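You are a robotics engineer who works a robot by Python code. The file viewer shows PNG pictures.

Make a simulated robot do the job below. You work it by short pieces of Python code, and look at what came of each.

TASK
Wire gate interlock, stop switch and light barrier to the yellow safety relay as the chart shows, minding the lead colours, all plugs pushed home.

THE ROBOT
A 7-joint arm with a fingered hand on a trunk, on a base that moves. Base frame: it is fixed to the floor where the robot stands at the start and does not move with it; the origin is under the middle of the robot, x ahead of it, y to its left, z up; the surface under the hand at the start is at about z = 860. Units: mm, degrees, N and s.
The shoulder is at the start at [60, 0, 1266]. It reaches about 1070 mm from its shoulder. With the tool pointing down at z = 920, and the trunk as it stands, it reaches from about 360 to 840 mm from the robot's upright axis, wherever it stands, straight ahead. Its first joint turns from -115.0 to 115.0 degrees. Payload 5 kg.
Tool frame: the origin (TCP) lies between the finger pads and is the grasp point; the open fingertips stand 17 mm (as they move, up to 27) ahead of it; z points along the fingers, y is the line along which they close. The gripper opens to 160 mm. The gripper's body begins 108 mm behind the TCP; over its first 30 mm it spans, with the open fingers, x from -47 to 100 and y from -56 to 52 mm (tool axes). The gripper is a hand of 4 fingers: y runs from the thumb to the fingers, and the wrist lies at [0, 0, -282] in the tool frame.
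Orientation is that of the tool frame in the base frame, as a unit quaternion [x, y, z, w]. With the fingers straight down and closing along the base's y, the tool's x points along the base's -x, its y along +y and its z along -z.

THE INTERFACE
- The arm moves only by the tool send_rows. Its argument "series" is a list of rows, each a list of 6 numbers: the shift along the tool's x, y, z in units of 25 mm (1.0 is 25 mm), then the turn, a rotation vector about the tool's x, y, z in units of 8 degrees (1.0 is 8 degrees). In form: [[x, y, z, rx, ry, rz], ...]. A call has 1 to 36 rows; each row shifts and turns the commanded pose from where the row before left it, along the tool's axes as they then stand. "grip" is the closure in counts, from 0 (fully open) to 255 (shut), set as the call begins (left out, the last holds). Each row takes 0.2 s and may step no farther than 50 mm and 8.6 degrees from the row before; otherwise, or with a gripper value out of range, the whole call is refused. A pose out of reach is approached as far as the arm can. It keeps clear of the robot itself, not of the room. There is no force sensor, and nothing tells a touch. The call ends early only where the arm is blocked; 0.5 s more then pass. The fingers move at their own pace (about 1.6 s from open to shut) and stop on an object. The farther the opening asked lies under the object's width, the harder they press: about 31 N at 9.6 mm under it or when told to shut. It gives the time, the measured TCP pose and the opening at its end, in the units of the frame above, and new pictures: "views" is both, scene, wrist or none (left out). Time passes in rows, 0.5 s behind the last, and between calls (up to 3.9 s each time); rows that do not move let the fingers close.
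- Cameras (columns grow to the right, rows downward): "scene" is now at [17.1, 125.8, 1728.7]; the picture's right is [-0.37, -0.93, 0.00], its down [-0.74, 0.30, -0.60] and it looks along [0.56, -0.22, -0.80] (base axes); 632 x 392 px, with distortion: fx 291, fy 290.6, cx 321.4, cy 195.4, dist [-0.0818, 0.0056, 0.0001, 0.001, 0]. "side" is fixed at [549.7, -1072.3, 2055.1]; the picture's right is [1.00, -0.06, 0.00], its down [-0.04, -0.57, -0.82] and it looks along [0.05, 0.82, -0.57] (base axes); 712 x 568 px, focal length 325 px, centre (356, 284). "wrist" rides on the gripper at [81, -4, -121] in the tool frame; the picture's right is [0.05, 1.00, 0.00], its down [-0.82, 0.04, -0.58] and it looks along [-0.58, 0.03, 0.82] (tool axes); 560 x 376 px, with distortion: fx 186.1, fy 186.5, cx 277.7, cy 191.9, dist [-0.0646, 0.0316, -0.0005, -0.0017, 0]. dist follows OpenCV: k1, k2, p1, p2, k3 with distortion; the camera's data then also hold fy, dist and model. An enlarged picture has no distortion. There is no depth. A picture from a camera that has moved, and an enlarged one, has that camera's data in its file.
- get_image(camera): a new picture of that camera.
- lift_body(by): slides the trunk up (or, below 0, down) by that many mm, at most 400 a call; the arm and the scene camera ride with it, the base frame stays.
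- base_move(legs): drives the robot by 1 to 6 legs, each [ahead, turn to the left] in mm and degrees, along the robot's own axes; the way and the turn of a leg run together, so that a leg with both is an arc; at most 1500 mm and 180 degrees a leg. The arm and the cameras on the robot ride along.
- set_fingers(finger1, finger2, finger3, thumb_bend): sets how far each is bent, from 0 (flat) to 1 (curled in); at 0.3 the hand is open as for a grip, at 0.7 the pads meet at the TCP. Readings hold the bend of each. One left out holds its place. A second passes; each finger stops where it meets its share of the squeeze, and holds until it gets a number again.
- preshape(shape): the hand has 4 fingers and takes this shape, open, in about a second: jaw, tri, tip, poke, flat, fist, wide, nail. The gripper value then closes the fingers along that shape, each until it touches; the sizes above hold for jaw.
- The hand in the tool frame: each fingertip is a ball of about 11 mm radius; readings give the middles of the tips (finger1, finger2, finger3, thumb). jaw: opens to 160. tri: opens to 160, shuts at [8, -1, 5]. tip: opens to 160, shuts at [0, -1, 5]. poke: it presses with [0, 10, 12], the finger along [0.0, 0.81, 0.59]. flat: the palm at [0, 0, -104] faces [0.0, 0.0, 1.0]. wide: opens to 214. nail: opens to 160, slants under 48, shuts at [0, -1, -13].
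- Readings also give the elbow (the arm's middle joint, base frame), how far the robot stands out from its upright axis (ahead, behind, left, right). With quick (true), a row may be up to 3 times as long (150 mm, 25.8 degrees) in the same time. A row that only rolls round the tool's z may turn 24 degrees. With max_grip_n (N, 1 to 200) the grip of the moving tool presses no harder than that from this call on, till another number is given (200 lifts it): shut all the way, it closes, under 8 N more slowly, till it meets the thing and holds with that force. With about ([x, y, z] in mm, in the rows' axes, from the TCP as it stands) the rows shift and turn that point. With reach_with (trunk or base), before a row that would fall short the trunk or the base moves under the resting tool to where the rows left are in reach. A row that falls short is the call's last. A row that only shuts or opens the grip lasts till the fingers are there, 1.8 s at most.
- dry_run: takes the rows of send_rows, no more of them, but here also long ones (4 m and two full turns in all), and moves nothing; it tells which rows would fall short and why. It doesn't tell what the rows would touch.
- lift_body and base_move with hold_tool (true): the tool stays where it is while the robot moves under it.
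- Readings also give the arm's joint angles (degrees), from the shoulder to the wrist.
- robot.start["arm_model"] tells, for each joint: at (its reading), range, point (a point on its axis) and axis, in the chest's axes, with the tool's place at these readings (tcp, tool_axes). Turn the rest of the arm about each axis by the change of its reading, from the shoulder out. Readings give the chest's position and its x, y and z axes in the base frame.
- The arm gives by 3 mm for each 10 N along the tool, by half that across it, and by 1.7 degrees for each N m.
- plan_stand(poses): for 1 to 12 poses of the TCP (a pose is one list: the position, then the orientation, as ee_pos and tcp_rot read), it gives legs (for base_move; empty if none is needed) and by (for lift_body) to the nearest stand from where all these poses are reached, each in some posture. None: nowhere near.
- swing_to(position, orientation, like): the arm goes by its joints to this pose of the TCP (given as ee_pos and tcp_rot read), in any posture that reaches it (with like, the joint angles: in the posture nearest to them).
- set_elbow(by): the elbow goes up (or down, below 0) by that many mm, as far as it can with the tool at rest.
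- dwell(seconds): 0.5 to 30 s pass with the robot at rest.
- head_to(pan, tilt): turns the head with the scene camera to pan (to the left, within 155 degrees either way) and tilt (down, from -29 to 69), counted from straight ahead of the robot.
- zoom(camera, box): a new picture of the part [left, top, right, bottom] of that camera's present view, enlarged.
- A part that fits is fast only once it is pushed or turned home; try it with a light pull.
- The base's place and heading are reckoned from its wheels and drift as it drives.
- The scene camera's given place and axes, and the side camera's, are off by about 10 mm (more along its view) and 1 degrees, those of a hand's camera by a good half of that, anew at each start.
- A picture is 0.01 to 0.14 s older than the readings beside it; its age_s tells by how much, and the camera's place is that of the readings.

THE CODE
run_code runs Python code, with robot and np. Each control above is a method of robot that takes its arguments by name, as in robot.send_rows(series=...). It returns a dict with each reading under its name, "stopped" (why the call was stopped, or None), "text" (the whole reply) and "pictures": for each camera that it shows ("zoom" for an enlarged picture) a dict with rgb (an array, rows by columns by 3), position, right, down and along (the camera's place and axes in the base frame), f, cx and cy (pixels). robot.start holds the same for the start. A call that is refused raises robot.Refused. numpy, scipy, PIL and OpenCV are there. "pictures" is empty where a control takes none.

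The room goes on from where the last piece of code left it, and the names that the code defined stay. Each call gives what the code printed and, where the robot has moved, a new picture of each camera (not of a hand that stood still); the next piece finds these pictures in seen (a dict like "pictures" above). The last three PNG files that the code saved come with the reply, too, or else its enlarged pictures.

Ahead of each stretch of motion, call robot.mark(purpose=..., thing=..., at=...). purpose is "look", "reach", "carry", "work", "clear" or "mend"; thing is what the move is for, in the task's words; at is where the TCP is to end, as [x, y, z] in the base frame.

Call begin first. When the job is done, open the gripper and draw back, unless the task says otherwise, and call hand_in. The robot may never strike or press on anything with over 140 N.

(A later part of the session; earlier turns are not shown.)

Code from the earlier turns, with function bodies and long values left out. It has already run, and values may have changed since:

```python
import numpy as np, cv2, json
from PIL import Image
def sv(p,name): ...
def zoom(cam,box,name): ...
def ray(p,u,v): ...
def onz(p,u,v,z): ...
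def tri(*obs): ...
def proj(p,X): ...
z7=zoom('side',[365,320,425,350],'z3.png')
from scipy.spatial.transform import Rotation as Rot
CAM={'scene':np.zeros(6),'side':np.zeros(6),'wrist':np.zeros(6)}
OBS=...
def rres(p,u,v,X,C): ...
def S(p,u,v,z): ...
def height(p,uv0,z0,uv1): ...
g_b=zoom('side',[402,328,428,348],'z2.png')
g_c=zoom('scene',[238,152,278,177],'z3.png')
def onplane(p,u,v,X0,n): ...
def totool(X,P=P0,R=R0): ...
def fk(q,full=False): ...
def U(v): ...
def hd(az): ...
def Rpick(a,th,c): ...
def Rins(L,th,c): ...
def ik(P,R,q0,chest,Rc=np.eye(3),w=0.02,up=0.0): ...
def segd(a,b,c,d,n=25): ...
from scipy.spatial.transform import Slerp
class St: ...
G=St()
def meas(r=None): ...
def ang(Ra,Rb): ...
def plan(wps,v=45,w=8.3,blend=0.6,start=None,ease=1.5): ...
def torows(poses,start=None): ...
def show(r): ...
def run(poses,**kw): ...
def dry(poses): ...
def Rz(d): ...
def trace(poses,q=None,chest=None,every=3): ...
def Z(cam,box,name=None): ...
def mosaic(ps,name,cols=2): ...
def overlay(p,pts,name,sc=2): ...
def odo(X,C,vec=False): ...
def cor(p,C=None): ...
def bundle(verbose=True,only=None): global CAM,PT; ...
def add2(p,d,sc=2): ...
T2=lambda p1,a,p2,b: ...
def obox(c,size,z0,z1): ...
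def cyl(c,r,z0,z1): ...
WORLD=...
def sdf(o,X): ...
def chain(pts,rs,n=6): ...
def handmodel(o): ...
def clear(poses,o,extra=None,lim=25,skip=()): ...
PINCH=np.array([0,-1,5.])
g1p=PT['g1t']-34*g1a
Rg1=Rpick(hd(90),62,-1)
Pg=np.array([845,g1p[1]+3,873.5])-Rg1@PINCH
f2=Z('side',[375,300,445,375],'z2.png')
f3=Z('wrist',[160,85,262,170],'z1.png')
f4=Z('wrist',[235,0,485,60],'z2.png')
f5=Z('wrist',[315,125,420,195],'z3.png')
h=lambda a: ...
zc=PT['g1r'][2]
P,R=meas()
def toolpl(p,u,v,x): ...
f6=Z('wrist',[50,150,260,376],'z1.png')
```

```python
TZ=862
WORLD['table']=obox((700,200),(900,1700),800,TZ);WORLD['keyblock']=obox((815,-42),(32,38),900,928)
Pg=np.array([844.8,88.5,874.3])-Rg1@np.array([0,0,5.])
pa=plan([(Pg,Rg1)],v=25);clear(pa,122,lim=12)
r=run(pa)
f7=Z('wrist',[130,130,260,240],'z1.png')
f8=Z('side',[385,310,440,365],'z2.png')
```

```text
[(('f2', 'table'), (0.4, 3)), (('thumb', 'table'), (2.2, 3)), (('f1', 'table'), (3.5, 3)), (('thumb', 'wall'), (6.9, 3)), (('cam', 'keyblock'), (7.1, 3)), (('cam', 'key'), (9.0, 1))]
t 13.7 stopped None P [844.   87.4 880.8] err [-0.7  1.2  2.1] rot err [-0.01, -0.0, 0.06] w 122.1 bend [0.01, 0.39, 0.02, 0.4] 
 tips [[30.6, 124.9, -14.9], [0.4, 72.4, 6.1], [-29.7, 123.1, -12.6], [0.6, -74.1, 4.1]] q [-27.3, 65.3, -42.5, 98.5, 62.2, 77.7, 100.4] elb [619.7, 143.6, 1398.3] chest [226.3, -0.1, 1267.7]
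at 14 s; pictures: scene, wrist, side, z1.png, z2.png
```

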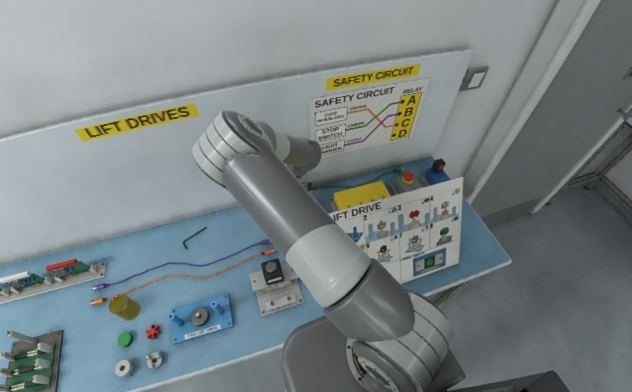

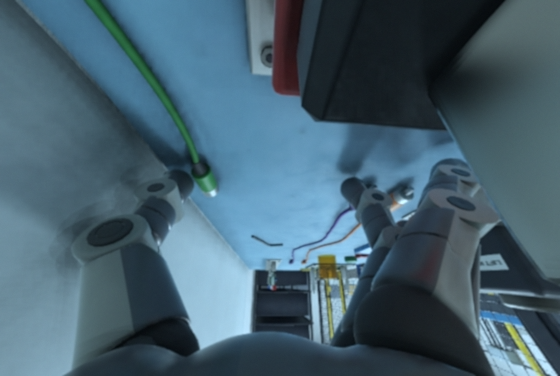

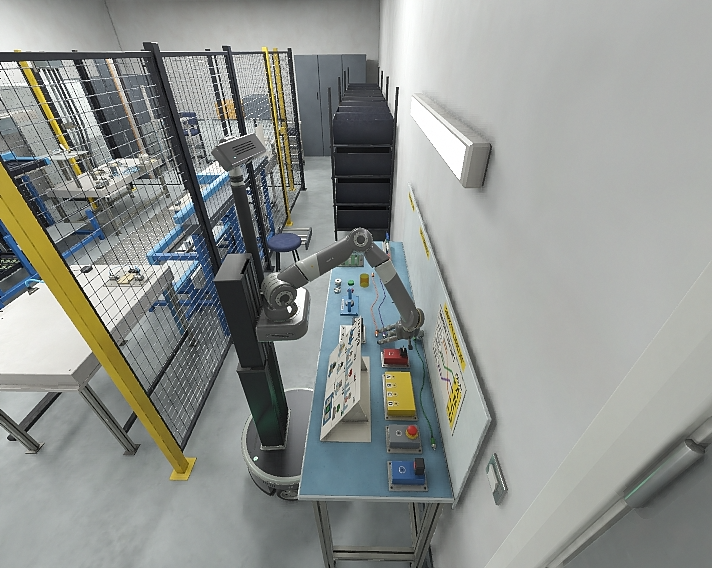

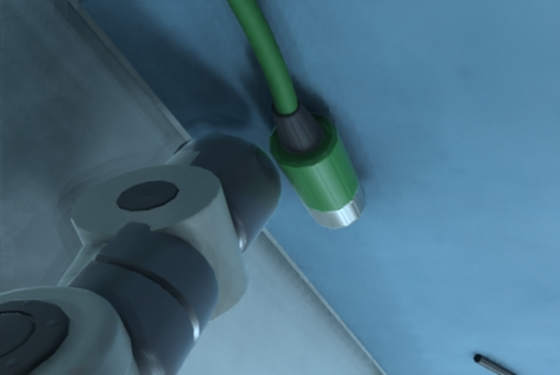

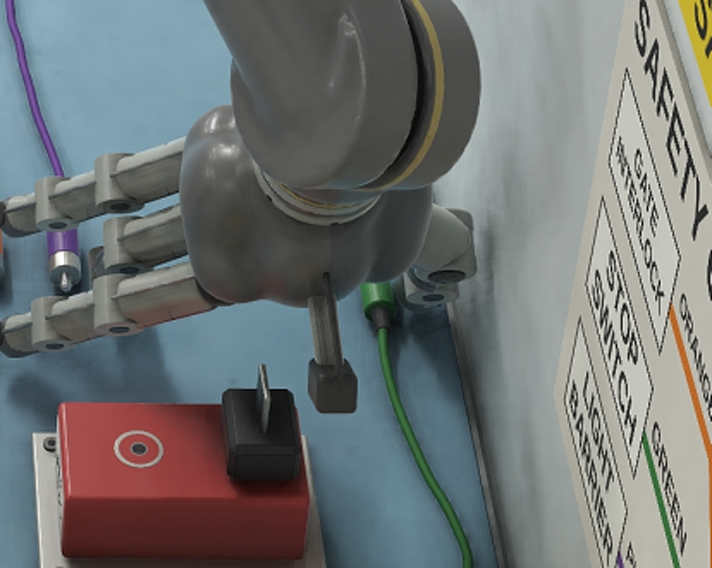

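```python
P,R=meas();tp=np.array(G.last['fingertips'])@R.T+P;print(tp)
print('g1r pred',proj(cor(f7),PT['g1r']),'obs (285,108)',rres(f7,285,108,PT['g1r'],CAM))
print('thumb pred',proj(cor(f7),tp[3]),'r px',11*f7['f']/((tp[3]-cor(f7)['position'])@cor(f7)['along']))
f9=Z('wrist',[320,110,420,220],'z1.png');f10=Z('wrist',[230,20,330,110],'z2.png')
overlay(f9,dict(PT,tip=tp[1],tipb=np.r_[tp[1][:2],TZ]),'z1.png');overlay(f10,PT,'z2.png');overlay(f7,dict(PT,tip=tp[3],tipb=np.r_[tp[3][:2],TZ]),'z3.png')
```

```text
[[717.3  60.7 879.6]
 [771.9  94.1 875.2]
 [722.3 114.8 905.9]
 [918.1  84.5 876.9]]
g1r pred [[285.2 106.4]] obs (285,108) [ 0.1 -0.3 -0. ]
thumb pred [[228.4 179.4]] r px 44.71341686794049
at 14 s; pictures: z1.png, z2.png, z3.png
```

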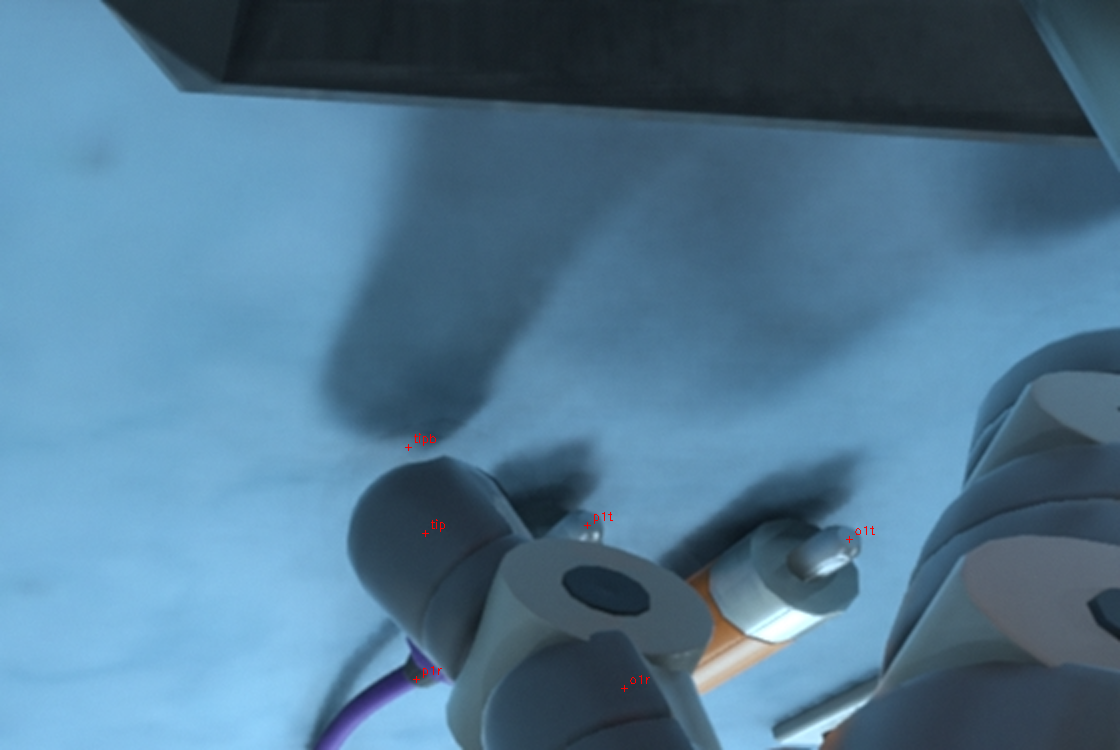

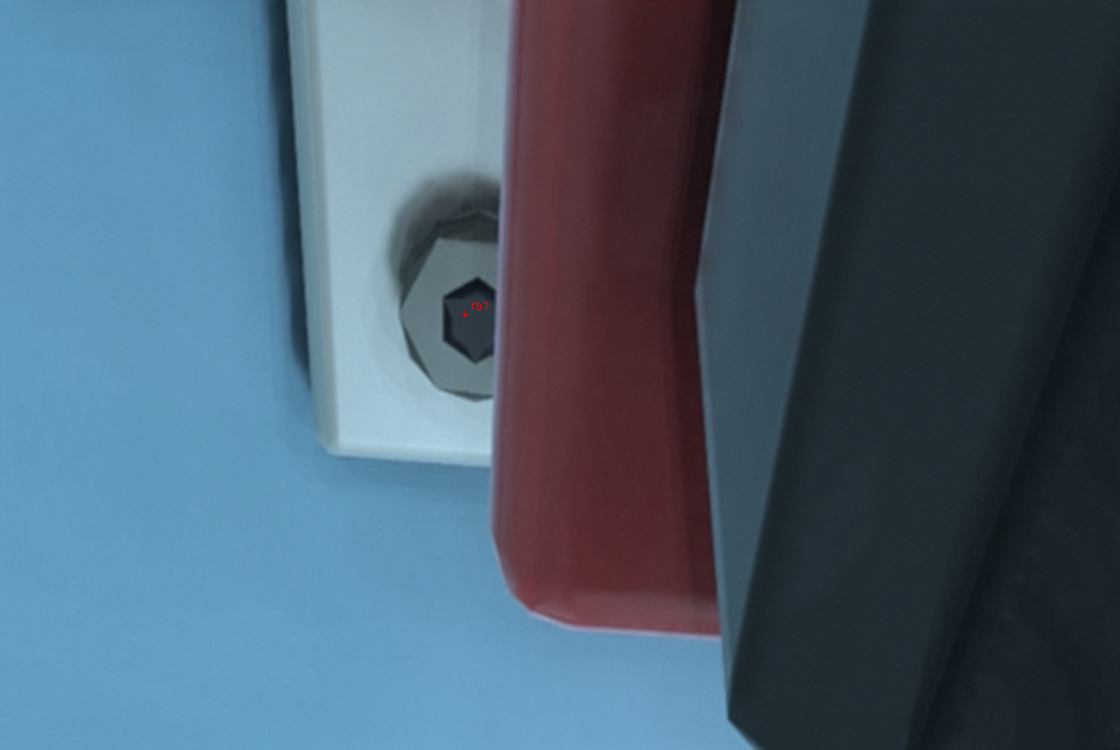

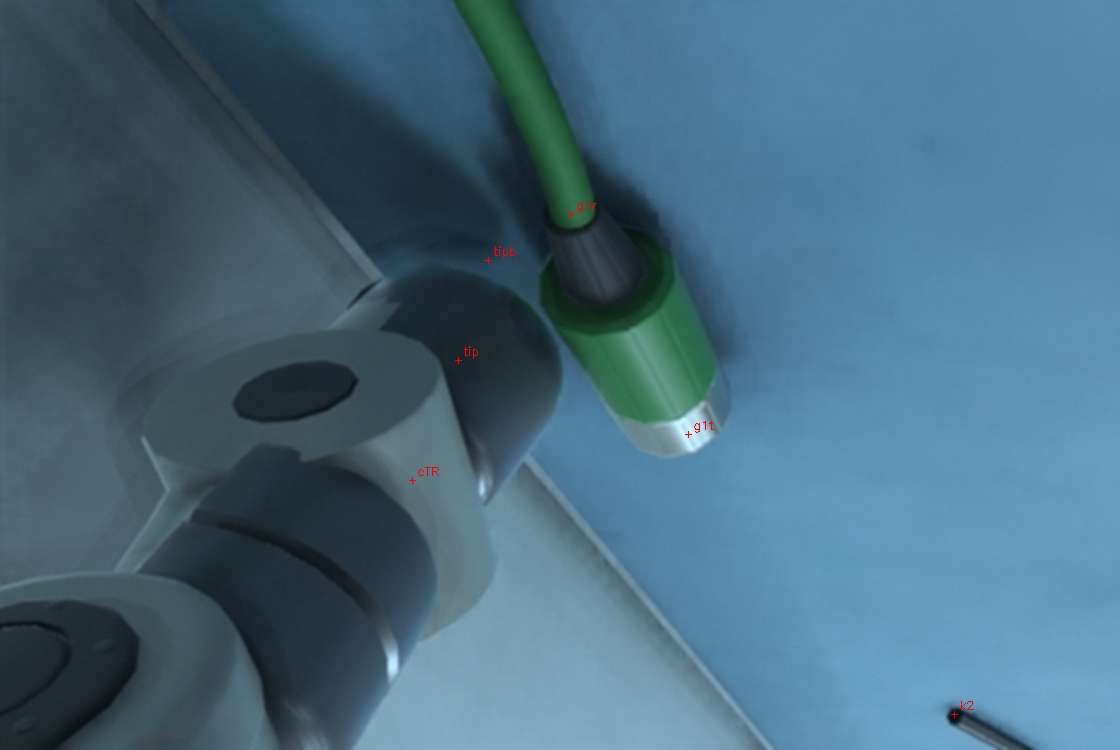

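```python
Pq=G.P+[0,0,-1.5];u_=hd(0)
r=run([(Pq,Rg1),(Pq,Rg1),(Pq+2*u_,Rg1),(Pq+7*u_,Rg1),(Pq+12*u_,Rg1)],grip=197)
f7=Z('wrist',[205,125,335,225],'z1.png')
f8=Z('side',[385,310,440,365],'z2.png')
```

```text
t 15.2 stopped None P [854.6  83.7 879.1] err [-2.  -1.7  1.9] rot err [-0.08, -0.37, -0.12] w 55.4 bend [0.01, 0.59, 0.03, 0.54] 
 tips [[30.6, 124.9, -14.9], [0.3, 32.5, 6.8], [-29.8, 122.2, -11.9], [0.0, -46.0, 4.4]] q [-26.6, 66.2, -42.4, 96.2, 62.1, 77.9, 101.4] elb [625.2, 138.4, 1396.1] chest [225.8, -0.1, 1267.8]
at 15 s; pictures: scene, wrist, side, z1.png, z2.png
```

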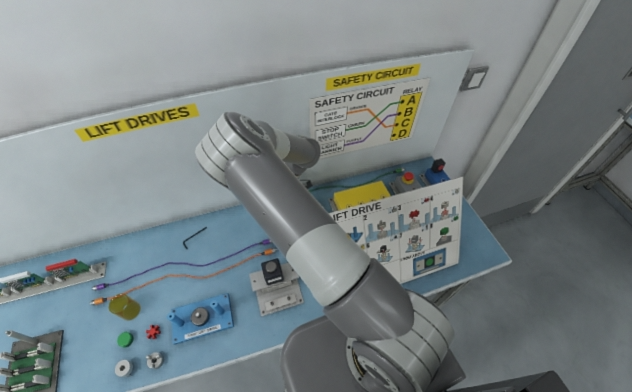

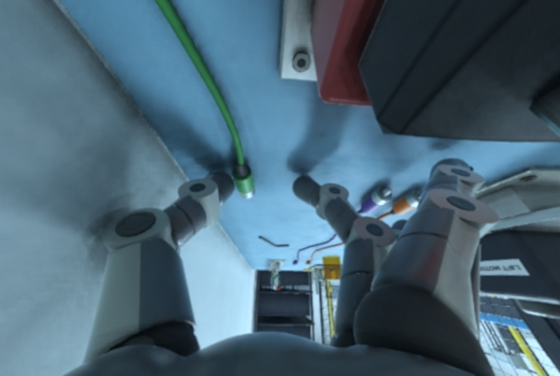

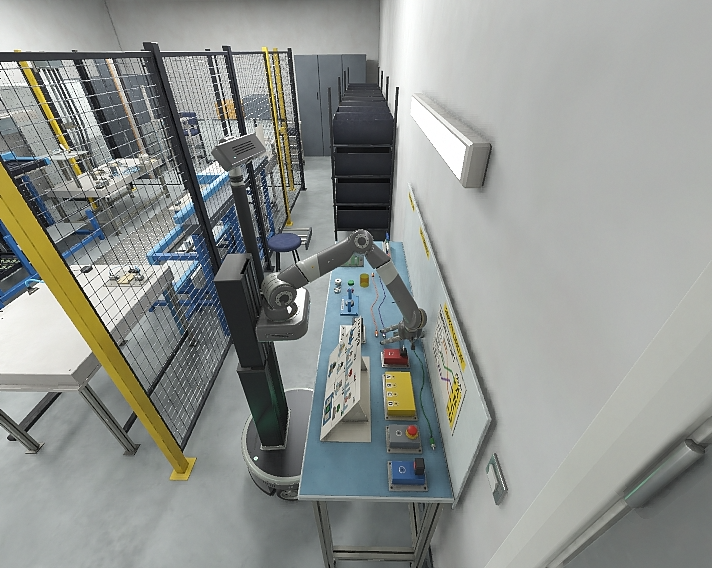

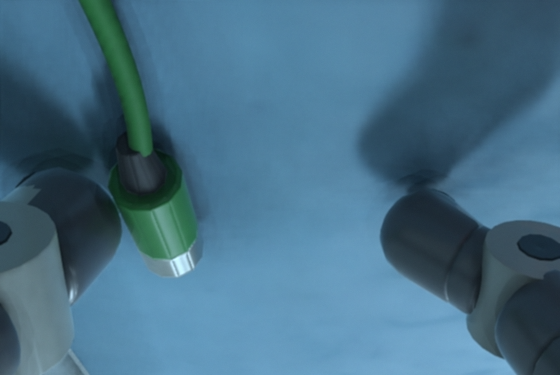

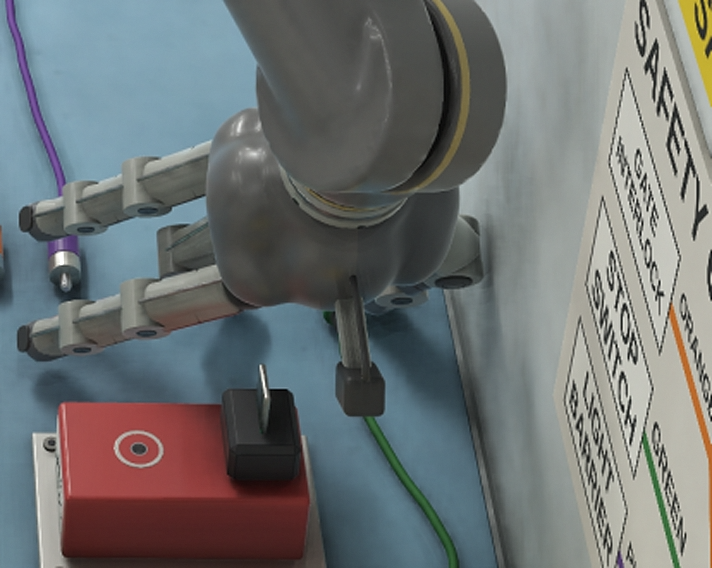

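```python
r=robot.get_image(camera='wrist');print(r['text'])
f9=Z('wrist',[60,140,290,330],'z1.png');f10=Z('wrist',[200,135,295,215],'z2.png');f11=Z('side',[405,312,440,340],'z3.png')
print('tmid',toolpl(f9,0,0,16))
```

```text
taken
tmid [  16.  -211.3   36.7]
at 16 s; pictures: z1.png, z2.png, z3.png
```

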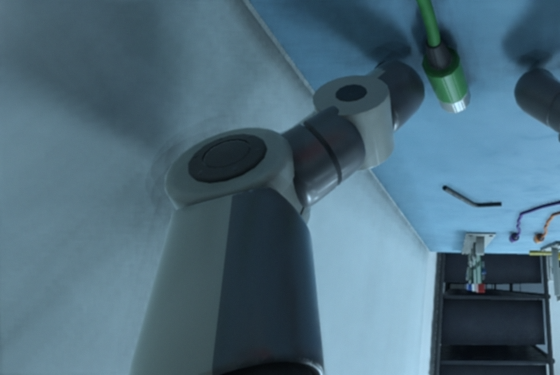

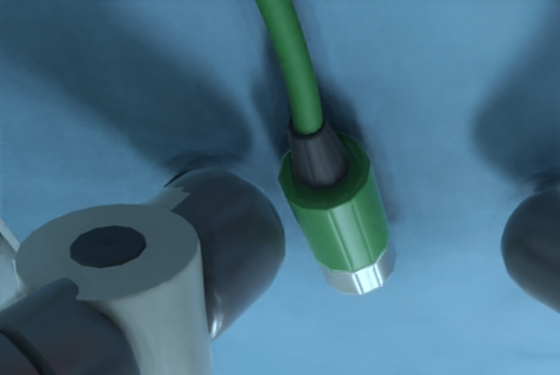

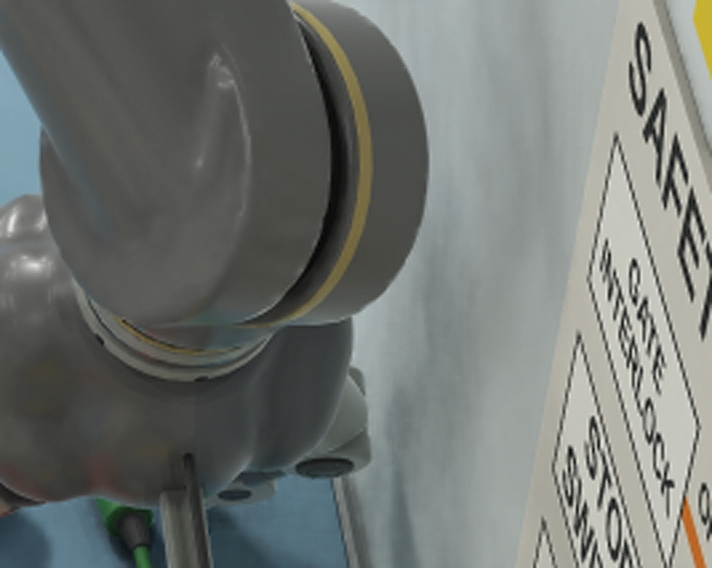

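```python
P,R=meas()
for n,(u,v,x) in dict(tmid=(227,158,16),tmid_out=(166,185,14),tdist=(351,93,14)).items(): t=toolpl(f9,u,v,x);print(n,t,P+R@t)
for n,(u,v,x) in dict(tmid=(204,135,16),tmid_out=(141,165,14),tdist=(280,62,14)).items(): t=toolpl(f6,u,v,x);print('before',n,t)
print('side knuckle',onplane(f11,371,440,P+R@[0,-68,-62],np.array([0,1.,0])))
zc=870.7
b=S(f10,325,172,zc);re=S(f10,307,126,zc);fr=S(f10,357,260,zc);print(re,b,fr,np.degrees(np.arctan2(*(fr-re)[[1,0]])),totool(b,P,R),totool(fr,P,R))
print('thumb',toolpl(f10,226,230,0), np.array(G.last['fingertips'])@R.T+P)
```

```text
tmid [ 16.  -58.7 -59.7] [910.3  38.1 924.7]
tmid_out [ 14.  -69.3 -67.1] [920.8  35.7 932.3]
tdist [ 14.  -37.6 -25.7] [890.5  57.1 895.4]
before tmid [ 16.  -71.4 -67.9]
before tmid_out [ 14.  -81.7 -76.8]
before tdist [ 14.  -72.  -27.4]
side knuckle [930.3  50.5 922.9]
[865.3  62.2 870.7] [863.8  75.2 870.7] [860.7 107.4 870.7] 95.83295442495103 [10.9 -9.7  3.8] [-17.3  -4.5  18.7]
thumb [ -0.  -26.8   1.4] [[727.9  57.4 877.1]
 [822.4  88.6 872.7]
 [733.7 111.9 902.8]
 [900.7  82.9 875.5]]
at 16 s; pictures: none, as the robot has not moved
```

```python
Wc=P+R@[0,0,-282];print(Wc,onplane(f11,428,160,Wc,np.array([0,1.,0])),onplane(f11,428,160,Wc+[0,20,0],np.array([0,1.,0])))
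WORLD['chart']=obox(np.array([926.2,-260])+hd(0)[:2]*(-10+10)+[10-10,0],(2,340),1040,1260) if False else obox(np.array([926.,-99])+hd(-90)[:2]*160+hd(0)[:2]*5,(10,320),1030,1260)
Rg1b=Rz(5)@Rg1
pin=np.array([853.5,86.0,872.8])
Pq=pin-Rg1b@np.array([0,0,5.]);print(Pq,G.P)
pa=plan([(Pq,Rg1b)],v=10,w=3);clear(pa,30,lim=20)
```

```text
[ 844.8  -48.1 1128.2] [ 901.3  -48.1 1126. ] [ 908.1  -28.1 1107.9]
[853.6  83.7 877.2] [856.6  85.4 877.2]
[(('f2', 'table'), (-1.1, 0)), (('thumb', 'table'), (0.7, 3)), (('f1', 'table'), (2.0, 3)), (('thumb', 'wall'), (11.3, 0)), (('cam', 'keyblock'), (11.6, 0)), (('palm', 'key'), (13.3, 3))]
at 16 s; pictures: none, as the robot has not moved
```

```python
Pq=np.array([854.0,85.0,877.3])
r=run(plan([(Pq,Rg1b)],v=10,w=3,ease=0.5))
r=run([(Pq,Rg1b)],grip=255)
f10=Z('wrist',[230,135,325,215],'z1.png')
```

```text
t 17.5 stopped None P [853.4  83.9 879.4] err [-0.6 -1.1  2.1] rot err [-0.0, -0.39, -0.03] w 37.6 bend [0.02, 0.61, 0.02, 0.6] 
 tips [[30.4, 123.1, -12.9], [-0.7, 28.6, 6.6], [-29.9, 122.9, -14.4], [-0.3, -34.1, 4.1]] q [-25.7, 66.3, -41.8, 94.5, 58.6, 79.0, 98.6] elb [627.4, 136.4, 1392.5] chest [225.9, 0.0, 1266.5]
t 18.2 stopped None P [853.8  84.7 881.1] err [-0.2 -0.3  3.8] rot err [-0.18, -0.41, 0.05] w 22.9 bend [0.02, 0.65, 0.02, 0.63] 
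 tips [[30.4, 123.1, -12.9], [-0.4, 20.8, 8.0], [-29.9, 122.9, -14.4], [0.0, -27.8, 4.4]] q [-25.7, 66.4, -41.7, 94.3, 58.6, 79.0, 98.6] elb [628.8, 132.6, 1396.7] chest [226.2, -0.1, 1266.5]
at 18 s; pictures: scene, wrist, side, z1.png
```

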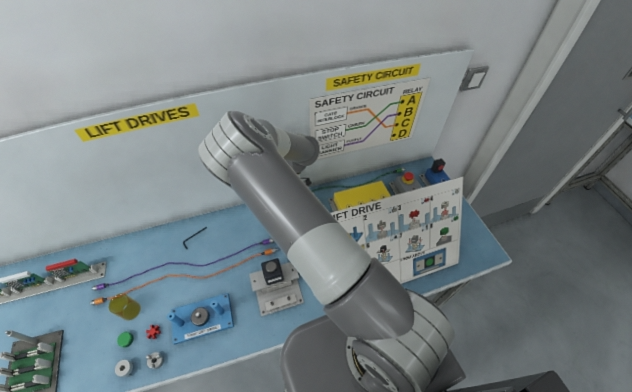

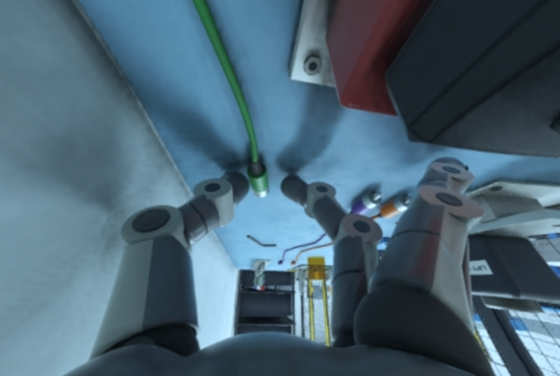

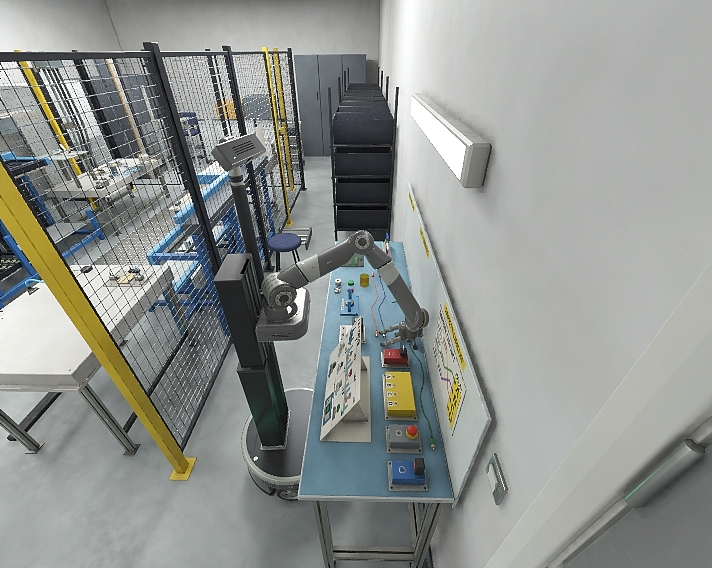

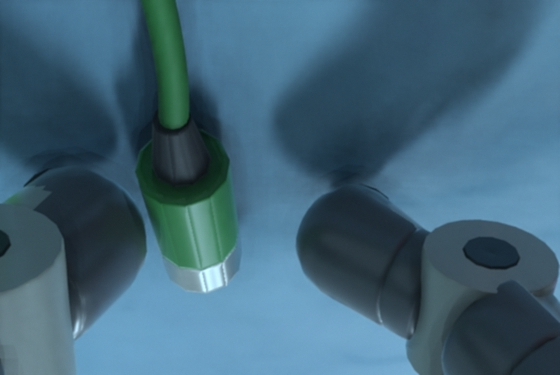

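```python
f10=Z('wrist',[230,135,325,215],'z1.png')
r=robot.zoom(camera='wrist',box=[230,135,325,215]);print({k:v for k,v in r.items() if k!='pictures'})
print({k:np.round(v,3) for k,v in f10.items() if k in('position','right','down','along')})
P,R=meas();print((f10['position']-P)@R)
```

```text
{'stopped': None, 'text': '4.66 times; it has an f, cx and cy of its own', '4.66 times; it has an f, cx and cy of its own': ''}
{'position': array([862. , -44.2, 949. ]), 'right': array([-1. , -0.1, -0. ]), 'down': array([-0.1,  0.4,  0.9]), 'along': array([-0. ,  0.9, -0.5])}
[  82.5   -5.  -120.3]
at 19 s; pictures: z1.png
```

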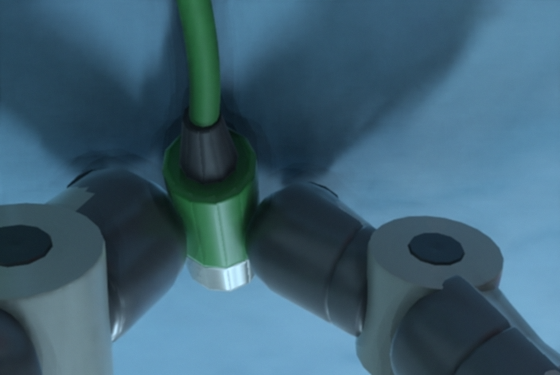

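```python
robot.mark(purpose='carry',thing='green lead, out from behind the boxes and to relay socket A',at=[752,-172,935])
r=run(plan([(G.P+[0,0,60],Rg1b)],v=20))
f10=Z('wrist',[230,135,325,215],'z1.png')
f11=Z('side',[385,310,440,365],'z2.png')
```

```text
t 20.3 stopped None P [852.   84.6 940.5] err [-2.  -0.4  3.2] rot err [-0.24, -0.12, -0.13] w 0.0 bend [0.02, 0.71, 0.02, 0.7] 
 tips [[29.7, 124.1, -13.6], [-0.3, 7.4, 6.5], [-29.8, 124.2, -14.1], [0.0, -13.7, 3.8]] q [-27.3, 59.8, -44.3, 96.8, 52.5, 81.9, 101.1] elb [606.8, 134.7, 1435.1] chest [226.4, 0.0, 1266.5]
at 20 s; pictures: scene, wrist, side, z1.png, z2.png
```

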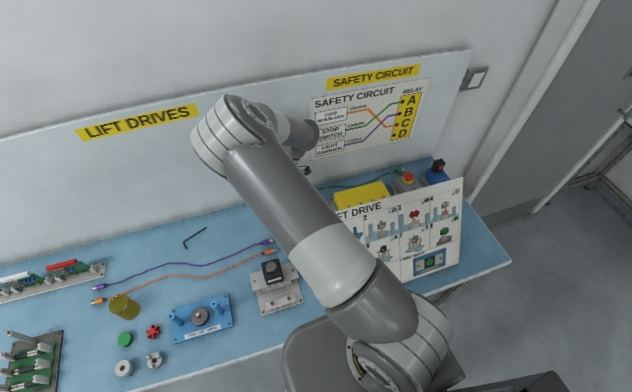

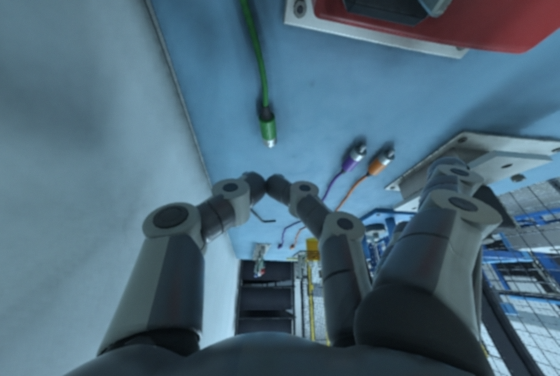

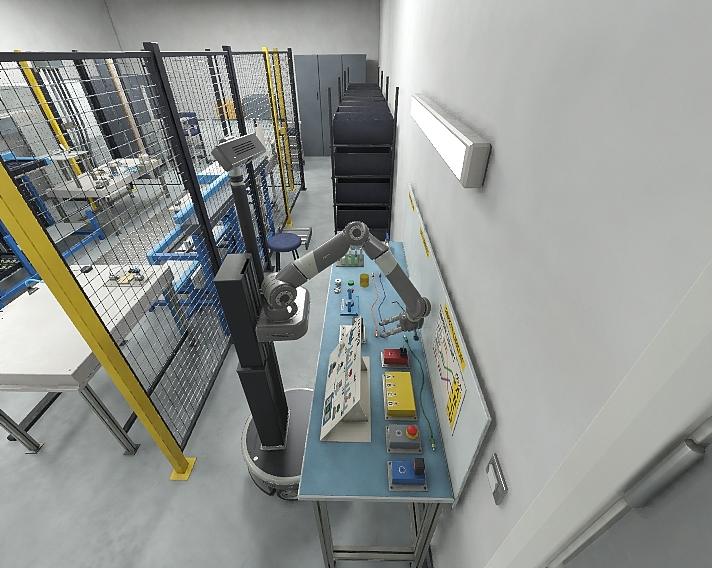

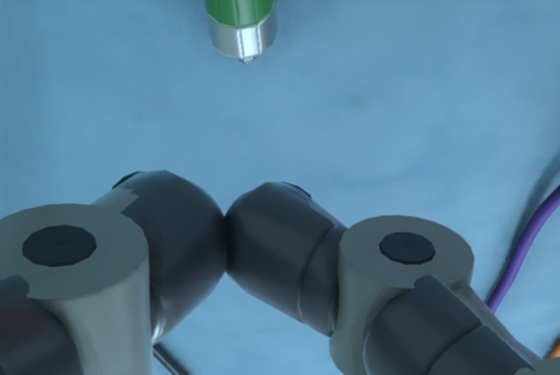

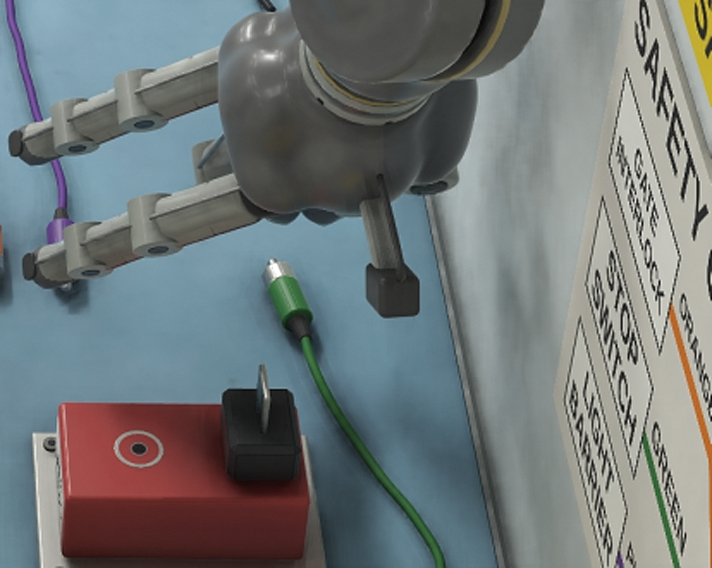

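```python
def enh(p,name,gain=2.2,sc=2):
    g=cv2.GaussianBlur(p['rgb'].astype(np.float32),(0,0),1.2);m=np.median(g,axis=(0,1));o=np.clip((g-m)*gain+150,0,255).astype(np.uint8)
    Image.fromarray(cv2.resize(o,None,fx=sc,fy=sc,interpolation=cv2.INTER_CUBIC)).save(name)
def ortho(p,z,x0,x1,y0,y1,res=0.2):
    xs=np.arange(x0,x1,res);ys=np.arange(y0,y1,res);X,Y=np.meshgrid(xs,ys[::-1]);uv=proj(cor(p),np.stack([X.ravel(),Y.ravel(),np.full(X.size,z)],1)).astype(np.float32)
    im=cv2.remap(p['rgb'],uv[:,0].reshape(X.shape),uv[:,1].reshape(X.shape),cv2.INTER_CUBIC)
    for x in range(int(np.ceil(x0/10)*10),int(x1),10):
        for y in range(int(np.ceil(y0/10)*10),int(y1),10):
            c=(int((x-x0)/res),int((y1-y)/res));cv2.circle(im,c,1,(255,0,0),-1)
            if x%20==0 and y%20==0: cv2.putText(im,'%d,%d'%(x,y),(c[0]+3,c[1]-3),0,.35,(255,255,0),1)
    return im
Image.fromarray(np.hstack([ortho(f4,862,740,840,10,110),ortho(f7,862,800,900,10,110)])).save('z1.png')
n1=Z('wrist',[215,85,315,175],'z2.png')
n2=Z('wrist',[270,0,490,70],'z3.png')
print(f4['tcp'][0],f7['tcp'][0])
```

```text
[841.7  86.3 922. ] [854.6  83.7 879.1]
at 20 s; pictures: z1.png, z2.png, z3.png
```

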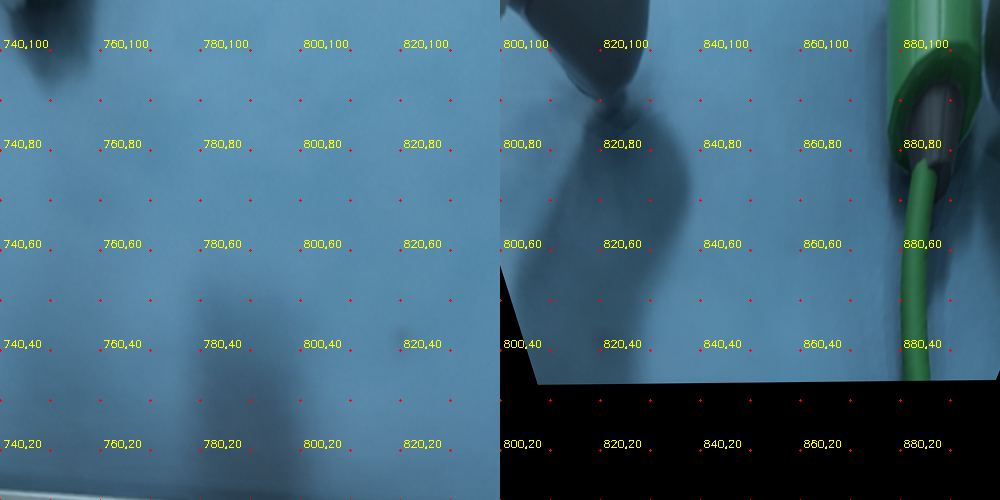

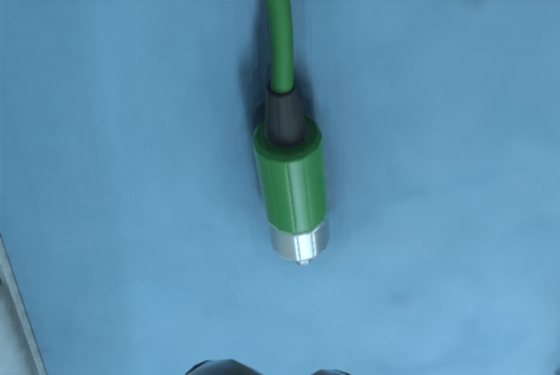

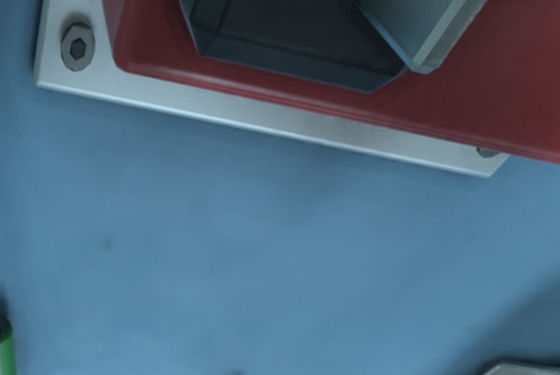

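```python
TZ=860;WORLD['table']=obox((700,200),(900,1700),800,TZ)
print('spot',tri((cor(f4),132,230),(cor(n2),107,243)))
for zc in(868.5,870.7):
    re=S(n1,283,90,zc);b=S(n1,287,137,zc);fr=S(n1,299,238,zc);print(zc,re,b,fr,np.degrees(np.arctan2(*(fr-re)[[1,0]])),'side',S(f11,305,337,zc),S(f11,273,262,zc),'dia',np.linalg.norm(S(n1,253,137,zc)-S(n1,322,137,zc)))
n3=Z('side',[398,327,422,347],'z1.png')
n4=Z('wrist',[120,160,380,330],'z2.png')
```

```text
spot (array([821.2,  36.9, 869.9]), [0.3, 0.3])
868.5 [856.9  62.3 868.5] [855.7  74.6 868.5] [851.6 107.5 868.5] 96.77566577669704 side [858.7  61.8 868.5] [852.1 113.3 868.5] dia 15.916078923208769
870.7 [856.9  60.6 870.7] [855.7  72.7 870.7] [851.6 105.1 870.7] 96.77566577669698 side [858.2  59.7 870.7] [851.6 111.1 870.7] dia 15.671712503800327
at 20 s; pictures: z1.png, z2.png
```

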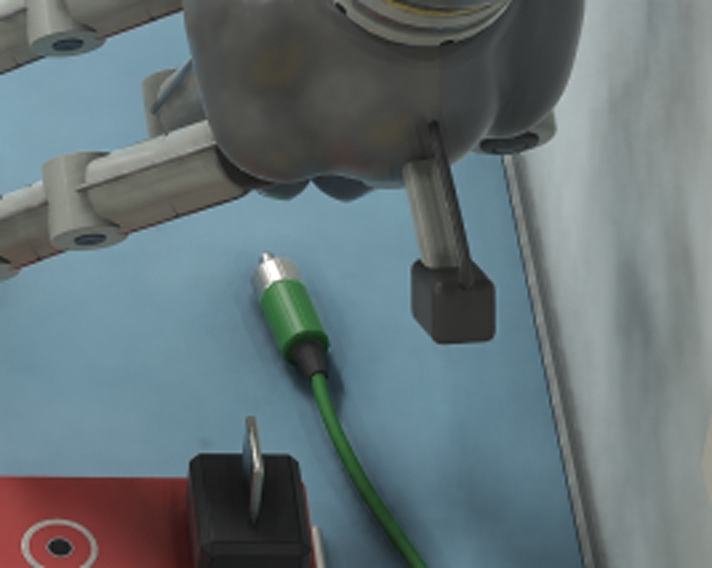

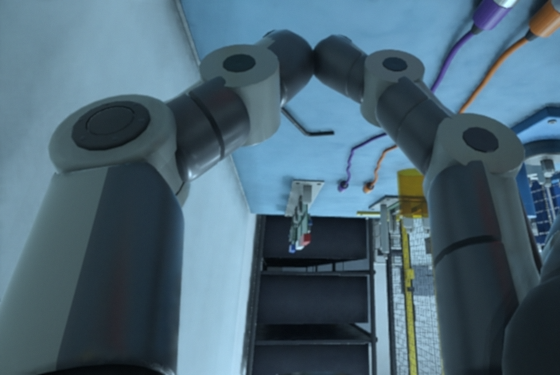

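```python
robot.mark(purpose='mend',thing='green plug, gripped anew lower down',at=[853,83,876])
def Raxis(a,d): return Rot.from_rotvec(U(a)*np.radians(d)).as_matrix()
Rg=Raxis([0,1,0],0.7)@Rz(0.8)@Rg1b
PINCH=np.array([0,-1.8,5.2])
tgt=np.array([853.3,86.0,871.6])-Rg@PINCH
err=np.array([-1.0,-0.6,3.0])
print(tgt);clear([(tgt,Rg)],30,lim=20);print((tgt+Rg@[0,0,-282]))
r=run(plan([(tgt-err+[0,0,25],Rg),(tgt-err,Rg)],v=15),grip=202)
o1_=Z('wrist',[230,135,325,215],'z1.png')
print(np.array(G.last['fingertips'])@meas()[1].T+meas()[0])
```

```text
[851.7  83.5 876.2]
[(('f2', 'table'), (0.2, 0)), (('thumb', 'table'), (1.3, 0)), (('f1', 'table'), (4.5, 0)), (('palm', 'key'), (12.6, 0)), (('thumb', 'wall'), (12.9, 0)), (('wrist', 'wall'), (17.3, 0)), (('cam', 'keyblock'), (19.0, 0)), (('f1', 'redbox'), (19.7, 0)), (('f1', 'key'), (19.9, 0))]
[ 860.2  -48.8 1125.1]
t 21.9 stopped None P [854.7  82.7 879.7] err [ 2.  -1.4  6.5] rot err [0.33, -0.75, -0.16] w 32.4 bend [0.02, 0.62, 0.02, 0.62] 
 tips [[29.8, 125.1, -14.6], [-0.2, 26.5, 7.2], [-29.8, 124.2, -14.1], [-0.7, -27.7, 4.2]] q [-25.0, 66.8, -41.7, 93.3, 57.5, 80.2, 98.3] elb [627.4, 130.9, 1389.1] chest [224.8, -0.8, 1266.4]
[[731.   44.7 878.3]
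 [828.1  85.3 873.4]
 [729.8  97.4 906.1]
 [882.3  86.4 876.4]]
at 22 s; pictures: scene, wrist, side, z1.png
```

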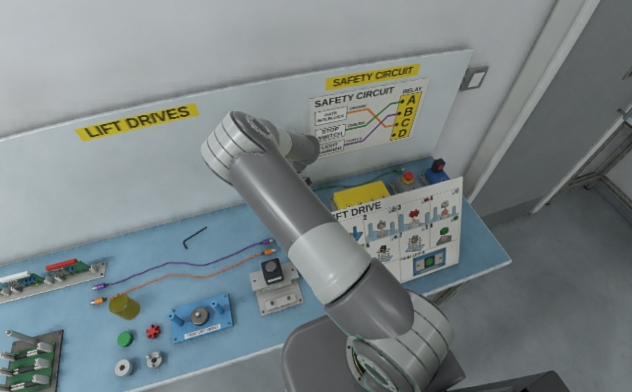

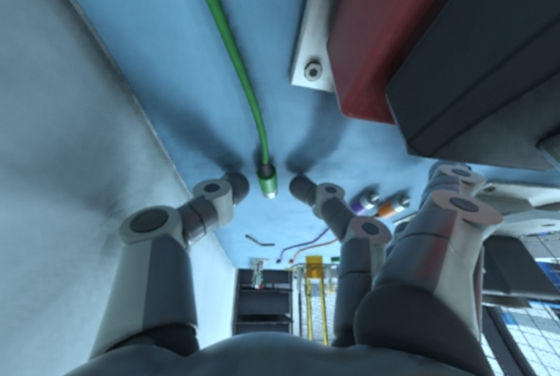

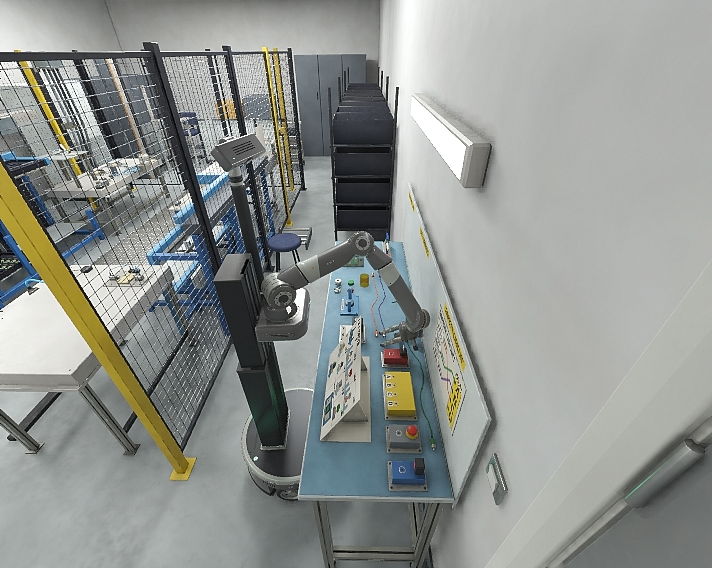

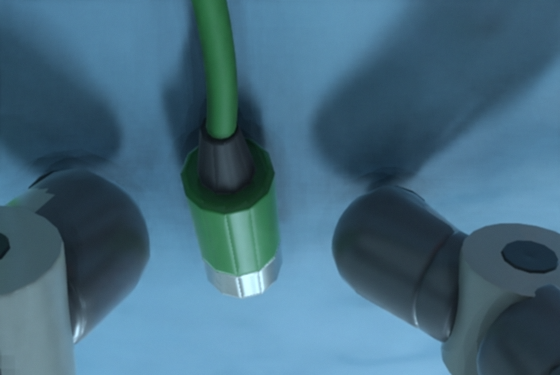

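```python
print(robot.dry_run(series=[[0,0,0,0,0,0]])['text'])
ft=np.array(G.last['fingertips']);P,R=meas();print('meas',ft@R.T+P);print('cmd',ft@G.R.T+G.P)
for th in(56,54,52):
    Rt=Raxis([0,1,0],2.2)@Rpick(hd(94.5),th,-1);t=np.array([852.5,86.0,873.0])-Rt@PINCH
    print(th,(ft@Rt.T+t)[:,2],t+Rt@[0,0,-282]);clear([(t,Rt)],30,lim=16)
o2_=Z('wrist',[275,150,330,200],'z1.png');o3_=Z('wrist',[205,150,260,200],'z2.png');o4_=Z('wrist',[400,130,500,200],'z3.png')
```

```text
every row is in reach
fingertips at the last pose, as now bent (base frame): [[729.0, 45.0, 874.0], [825.0, 86.0, 868.0], [727.0, 99.0, 902.0], [880.0, 87.0, 870.0]]
meas [[731.   44.7 878.3]
 [828.1  85.3 873.4]
 [729.8  97.4 906.1]
 [882.3  86.4 876.4]]
cmd [[729.1  45.7 873.6]
 [826.   86.5 867.3]
 [728.1  98.6 901.2]
 [880.2  87.8 869.5]]
56 [877.6 872.5 910.5 873.2] [ 862.9  -74.6 1110.9]
[(('thumb', 'table'), (2.0, 0)), (('palm', 'key'), (2.0, 0)), (('f2', 'table'), (2.4, 0)), (('f1', 'table'), (5.4, 0)), (('f1', 'key'), (12.2, 0)), (('thumb', 'wall'), (12.4, 0)), (('wrist', 'wall'), (13.0, 0)), (('f1', 'keyblock'), (13.5, 0)), (('cam', 'keyblock'), (14.8, 0)), (('wrist', 'chart'), (14.9, 0)), (('f1', 'redbox'), (15.3, 0))]
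54 [876.3 872.6 911.  873.2] [ 862.9  -82.8 1105.1]
[(('palm', 'key'), (-1.4, 0)), (('thumb', 'table'), (2.0, 0)), (('f2', 'table'), (2.4, 0)), (('f1', 'table'), (4.2, 0)), (('f1', 'key'), (9.6, 0)), (('f1', 'keyblock'), (9.8, 0)), (('thumb', 'wall'), (12.3, 0)), (('wrist', 'wall'), (12.6, 0)), (('wrist', 'chart'), (12.6, 0)), (('f1', 'redbox'), (12.8, 0)), (('palm', 'keyblock'), (12.9, 0)), (('cam', 'redbox'), (14.1, 0)), (('cam', 'keyblock'), (14.6, 0))]
52 [875.1 872.6 911.4 873.2] [ 862.8  -90.8 1099.1]
[(('palm', 'key'), (-4.2, 0)), (('thumb', 'table'), (2.0, 0)), (('f2', 'table'), (2.4, 0)), (('f1', 'table'), (3.0, 0)), (('f1', 'keyblock'), (6.2, 0)), (('f1', 'key'), (7.0, 0)), (('palm', 'keyblock'), (8.8, 0)), (('f1', 'redbox'), (10.0, 0)), (('cam', 'redbox'), (11.2, 0)), (('wrist', 'chart'), (11.4, 0)), (('wrist', 'wall'), (12.2, 0)), (('thumb', 'wall'), (12.3, 0)), (('cam', 'keyblock'), (14.2, 0))]
at 22 s; pictures: scene, wrist, side, z1.png, z2.png, z3.png
```

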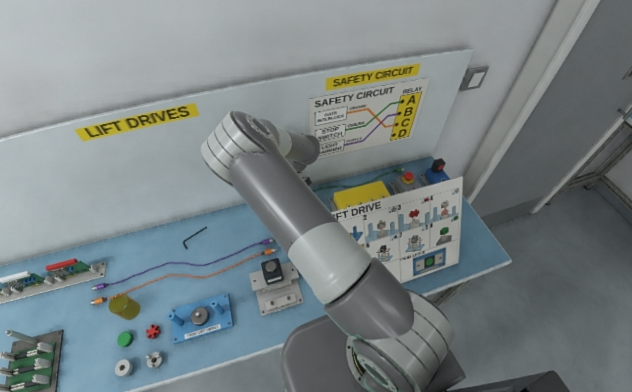

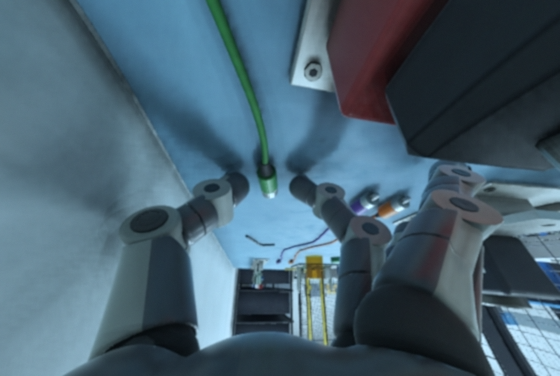

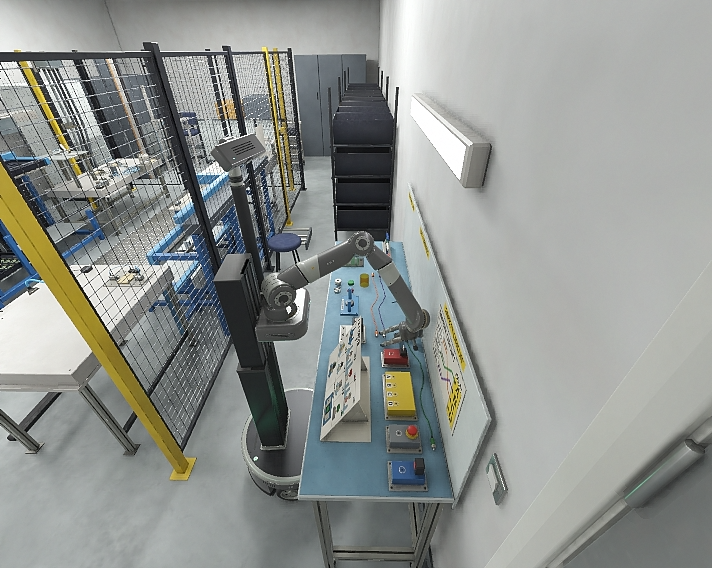

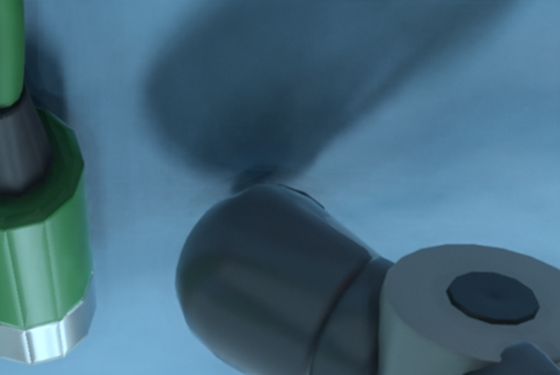

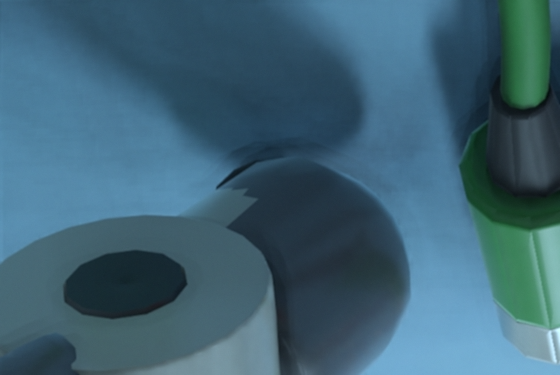

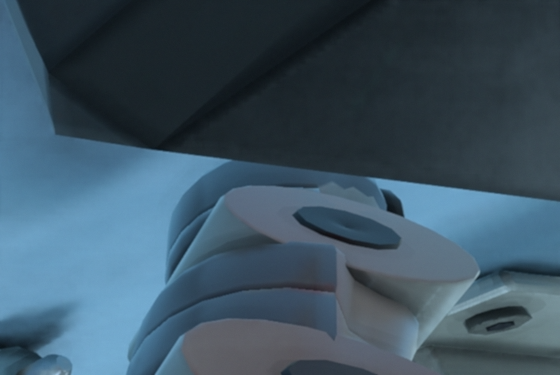

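```python
Rt=Raxis([0,1,0],2.2)@Rpick(hd(94.5),59,-1);t=np.array([852.5,86.0,871.6])-Rt@PINCH
clear([(t+[0,0,2],Rt)],30,lim=14)
Rm=Slerp([0,1],Rot.from_matrix([G.R,Rt]))(0.5).as_matrix()
r=run([((G.P+t)/2+[0,0,6],Rm),(t+[0,0,4],Rt),(t,Rt)])
print(np.array(G.last['fingertips'])@meas()[1].T+meas()[0])
o1_=Z('wrist',[230,135,325,215],'z1.png')
r=run([(t+[0,0,0.5],Rt)]*6,grip=255,max_grip_n=6)
print(np.array(G.last['fingertips'])@meas()[1].T+meas()[0])
o2_=Z('wrist',[230,135,325,215],'z2.png')
```

```text
[(('thumb', 'table'), (2.6, 0)), (('f2', 'table'), (3.0, 0)), (('f1', 'table'), (7.9, 0)), (('palm', 'key'), (8.0, 0)), (('thumb', 'wall'), (12.6, 0)), (('wrist', 'wall'), (13.7, 0))]
t 22.8 stopped None P [851.6  82.2 880.5] err [ 0.7 -1.1  4.4] rot err [0.06, -0.51, -0.21] w 32.4 bend [0.02, 0.62, 0.02, 0.61] 
 tips [[29.8, 125.1, -14.6], [-0.2, 26.5, 7.2], [-29.8, 124.2, -14.1], [-0.2, -29.0, 4.2]] q [-22.8, 67.1, -40.5, 92.3, 55.9, 83.3, 98.4] elb [634.5, 119.5, 1388.1] chest [225.3, -0.8, 1266.2]
[[727.   47.2 881.3]
 [824.9  85.7 875.2]
 [728.   98.5 911.6]
 [880.4  85.  876.2]]
t 25.4 stopped None P [851.4  82.4 881.7] err [ 0.5 -0.9  5.1] rot err [0.06, -0.2, -0.13] w 8.4 bend [0.18, 0.7, 0.17, 0.66] 
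 tips [[29.8, 105.4, -1.0], [0.2, 9.4, 5.5], [-30.4, 108.0, -1.8], [0.3, -20.3, 3.8]] q [-22.8, 67.2, -40.5, 92.1, 55.7, 83.4, 98.7] elb [635.5, 120.3, 1387.3] chest [225.1, -0.2, 1266.4]
[[746.   54.6 870.8]
 [841.8  84.9 877.2]
 [743.7 105.7 902.7]
 [871.5  84.4 877.6]]
at 25 s; pictures: scene, wrist, side, z1.png, z2.png
```

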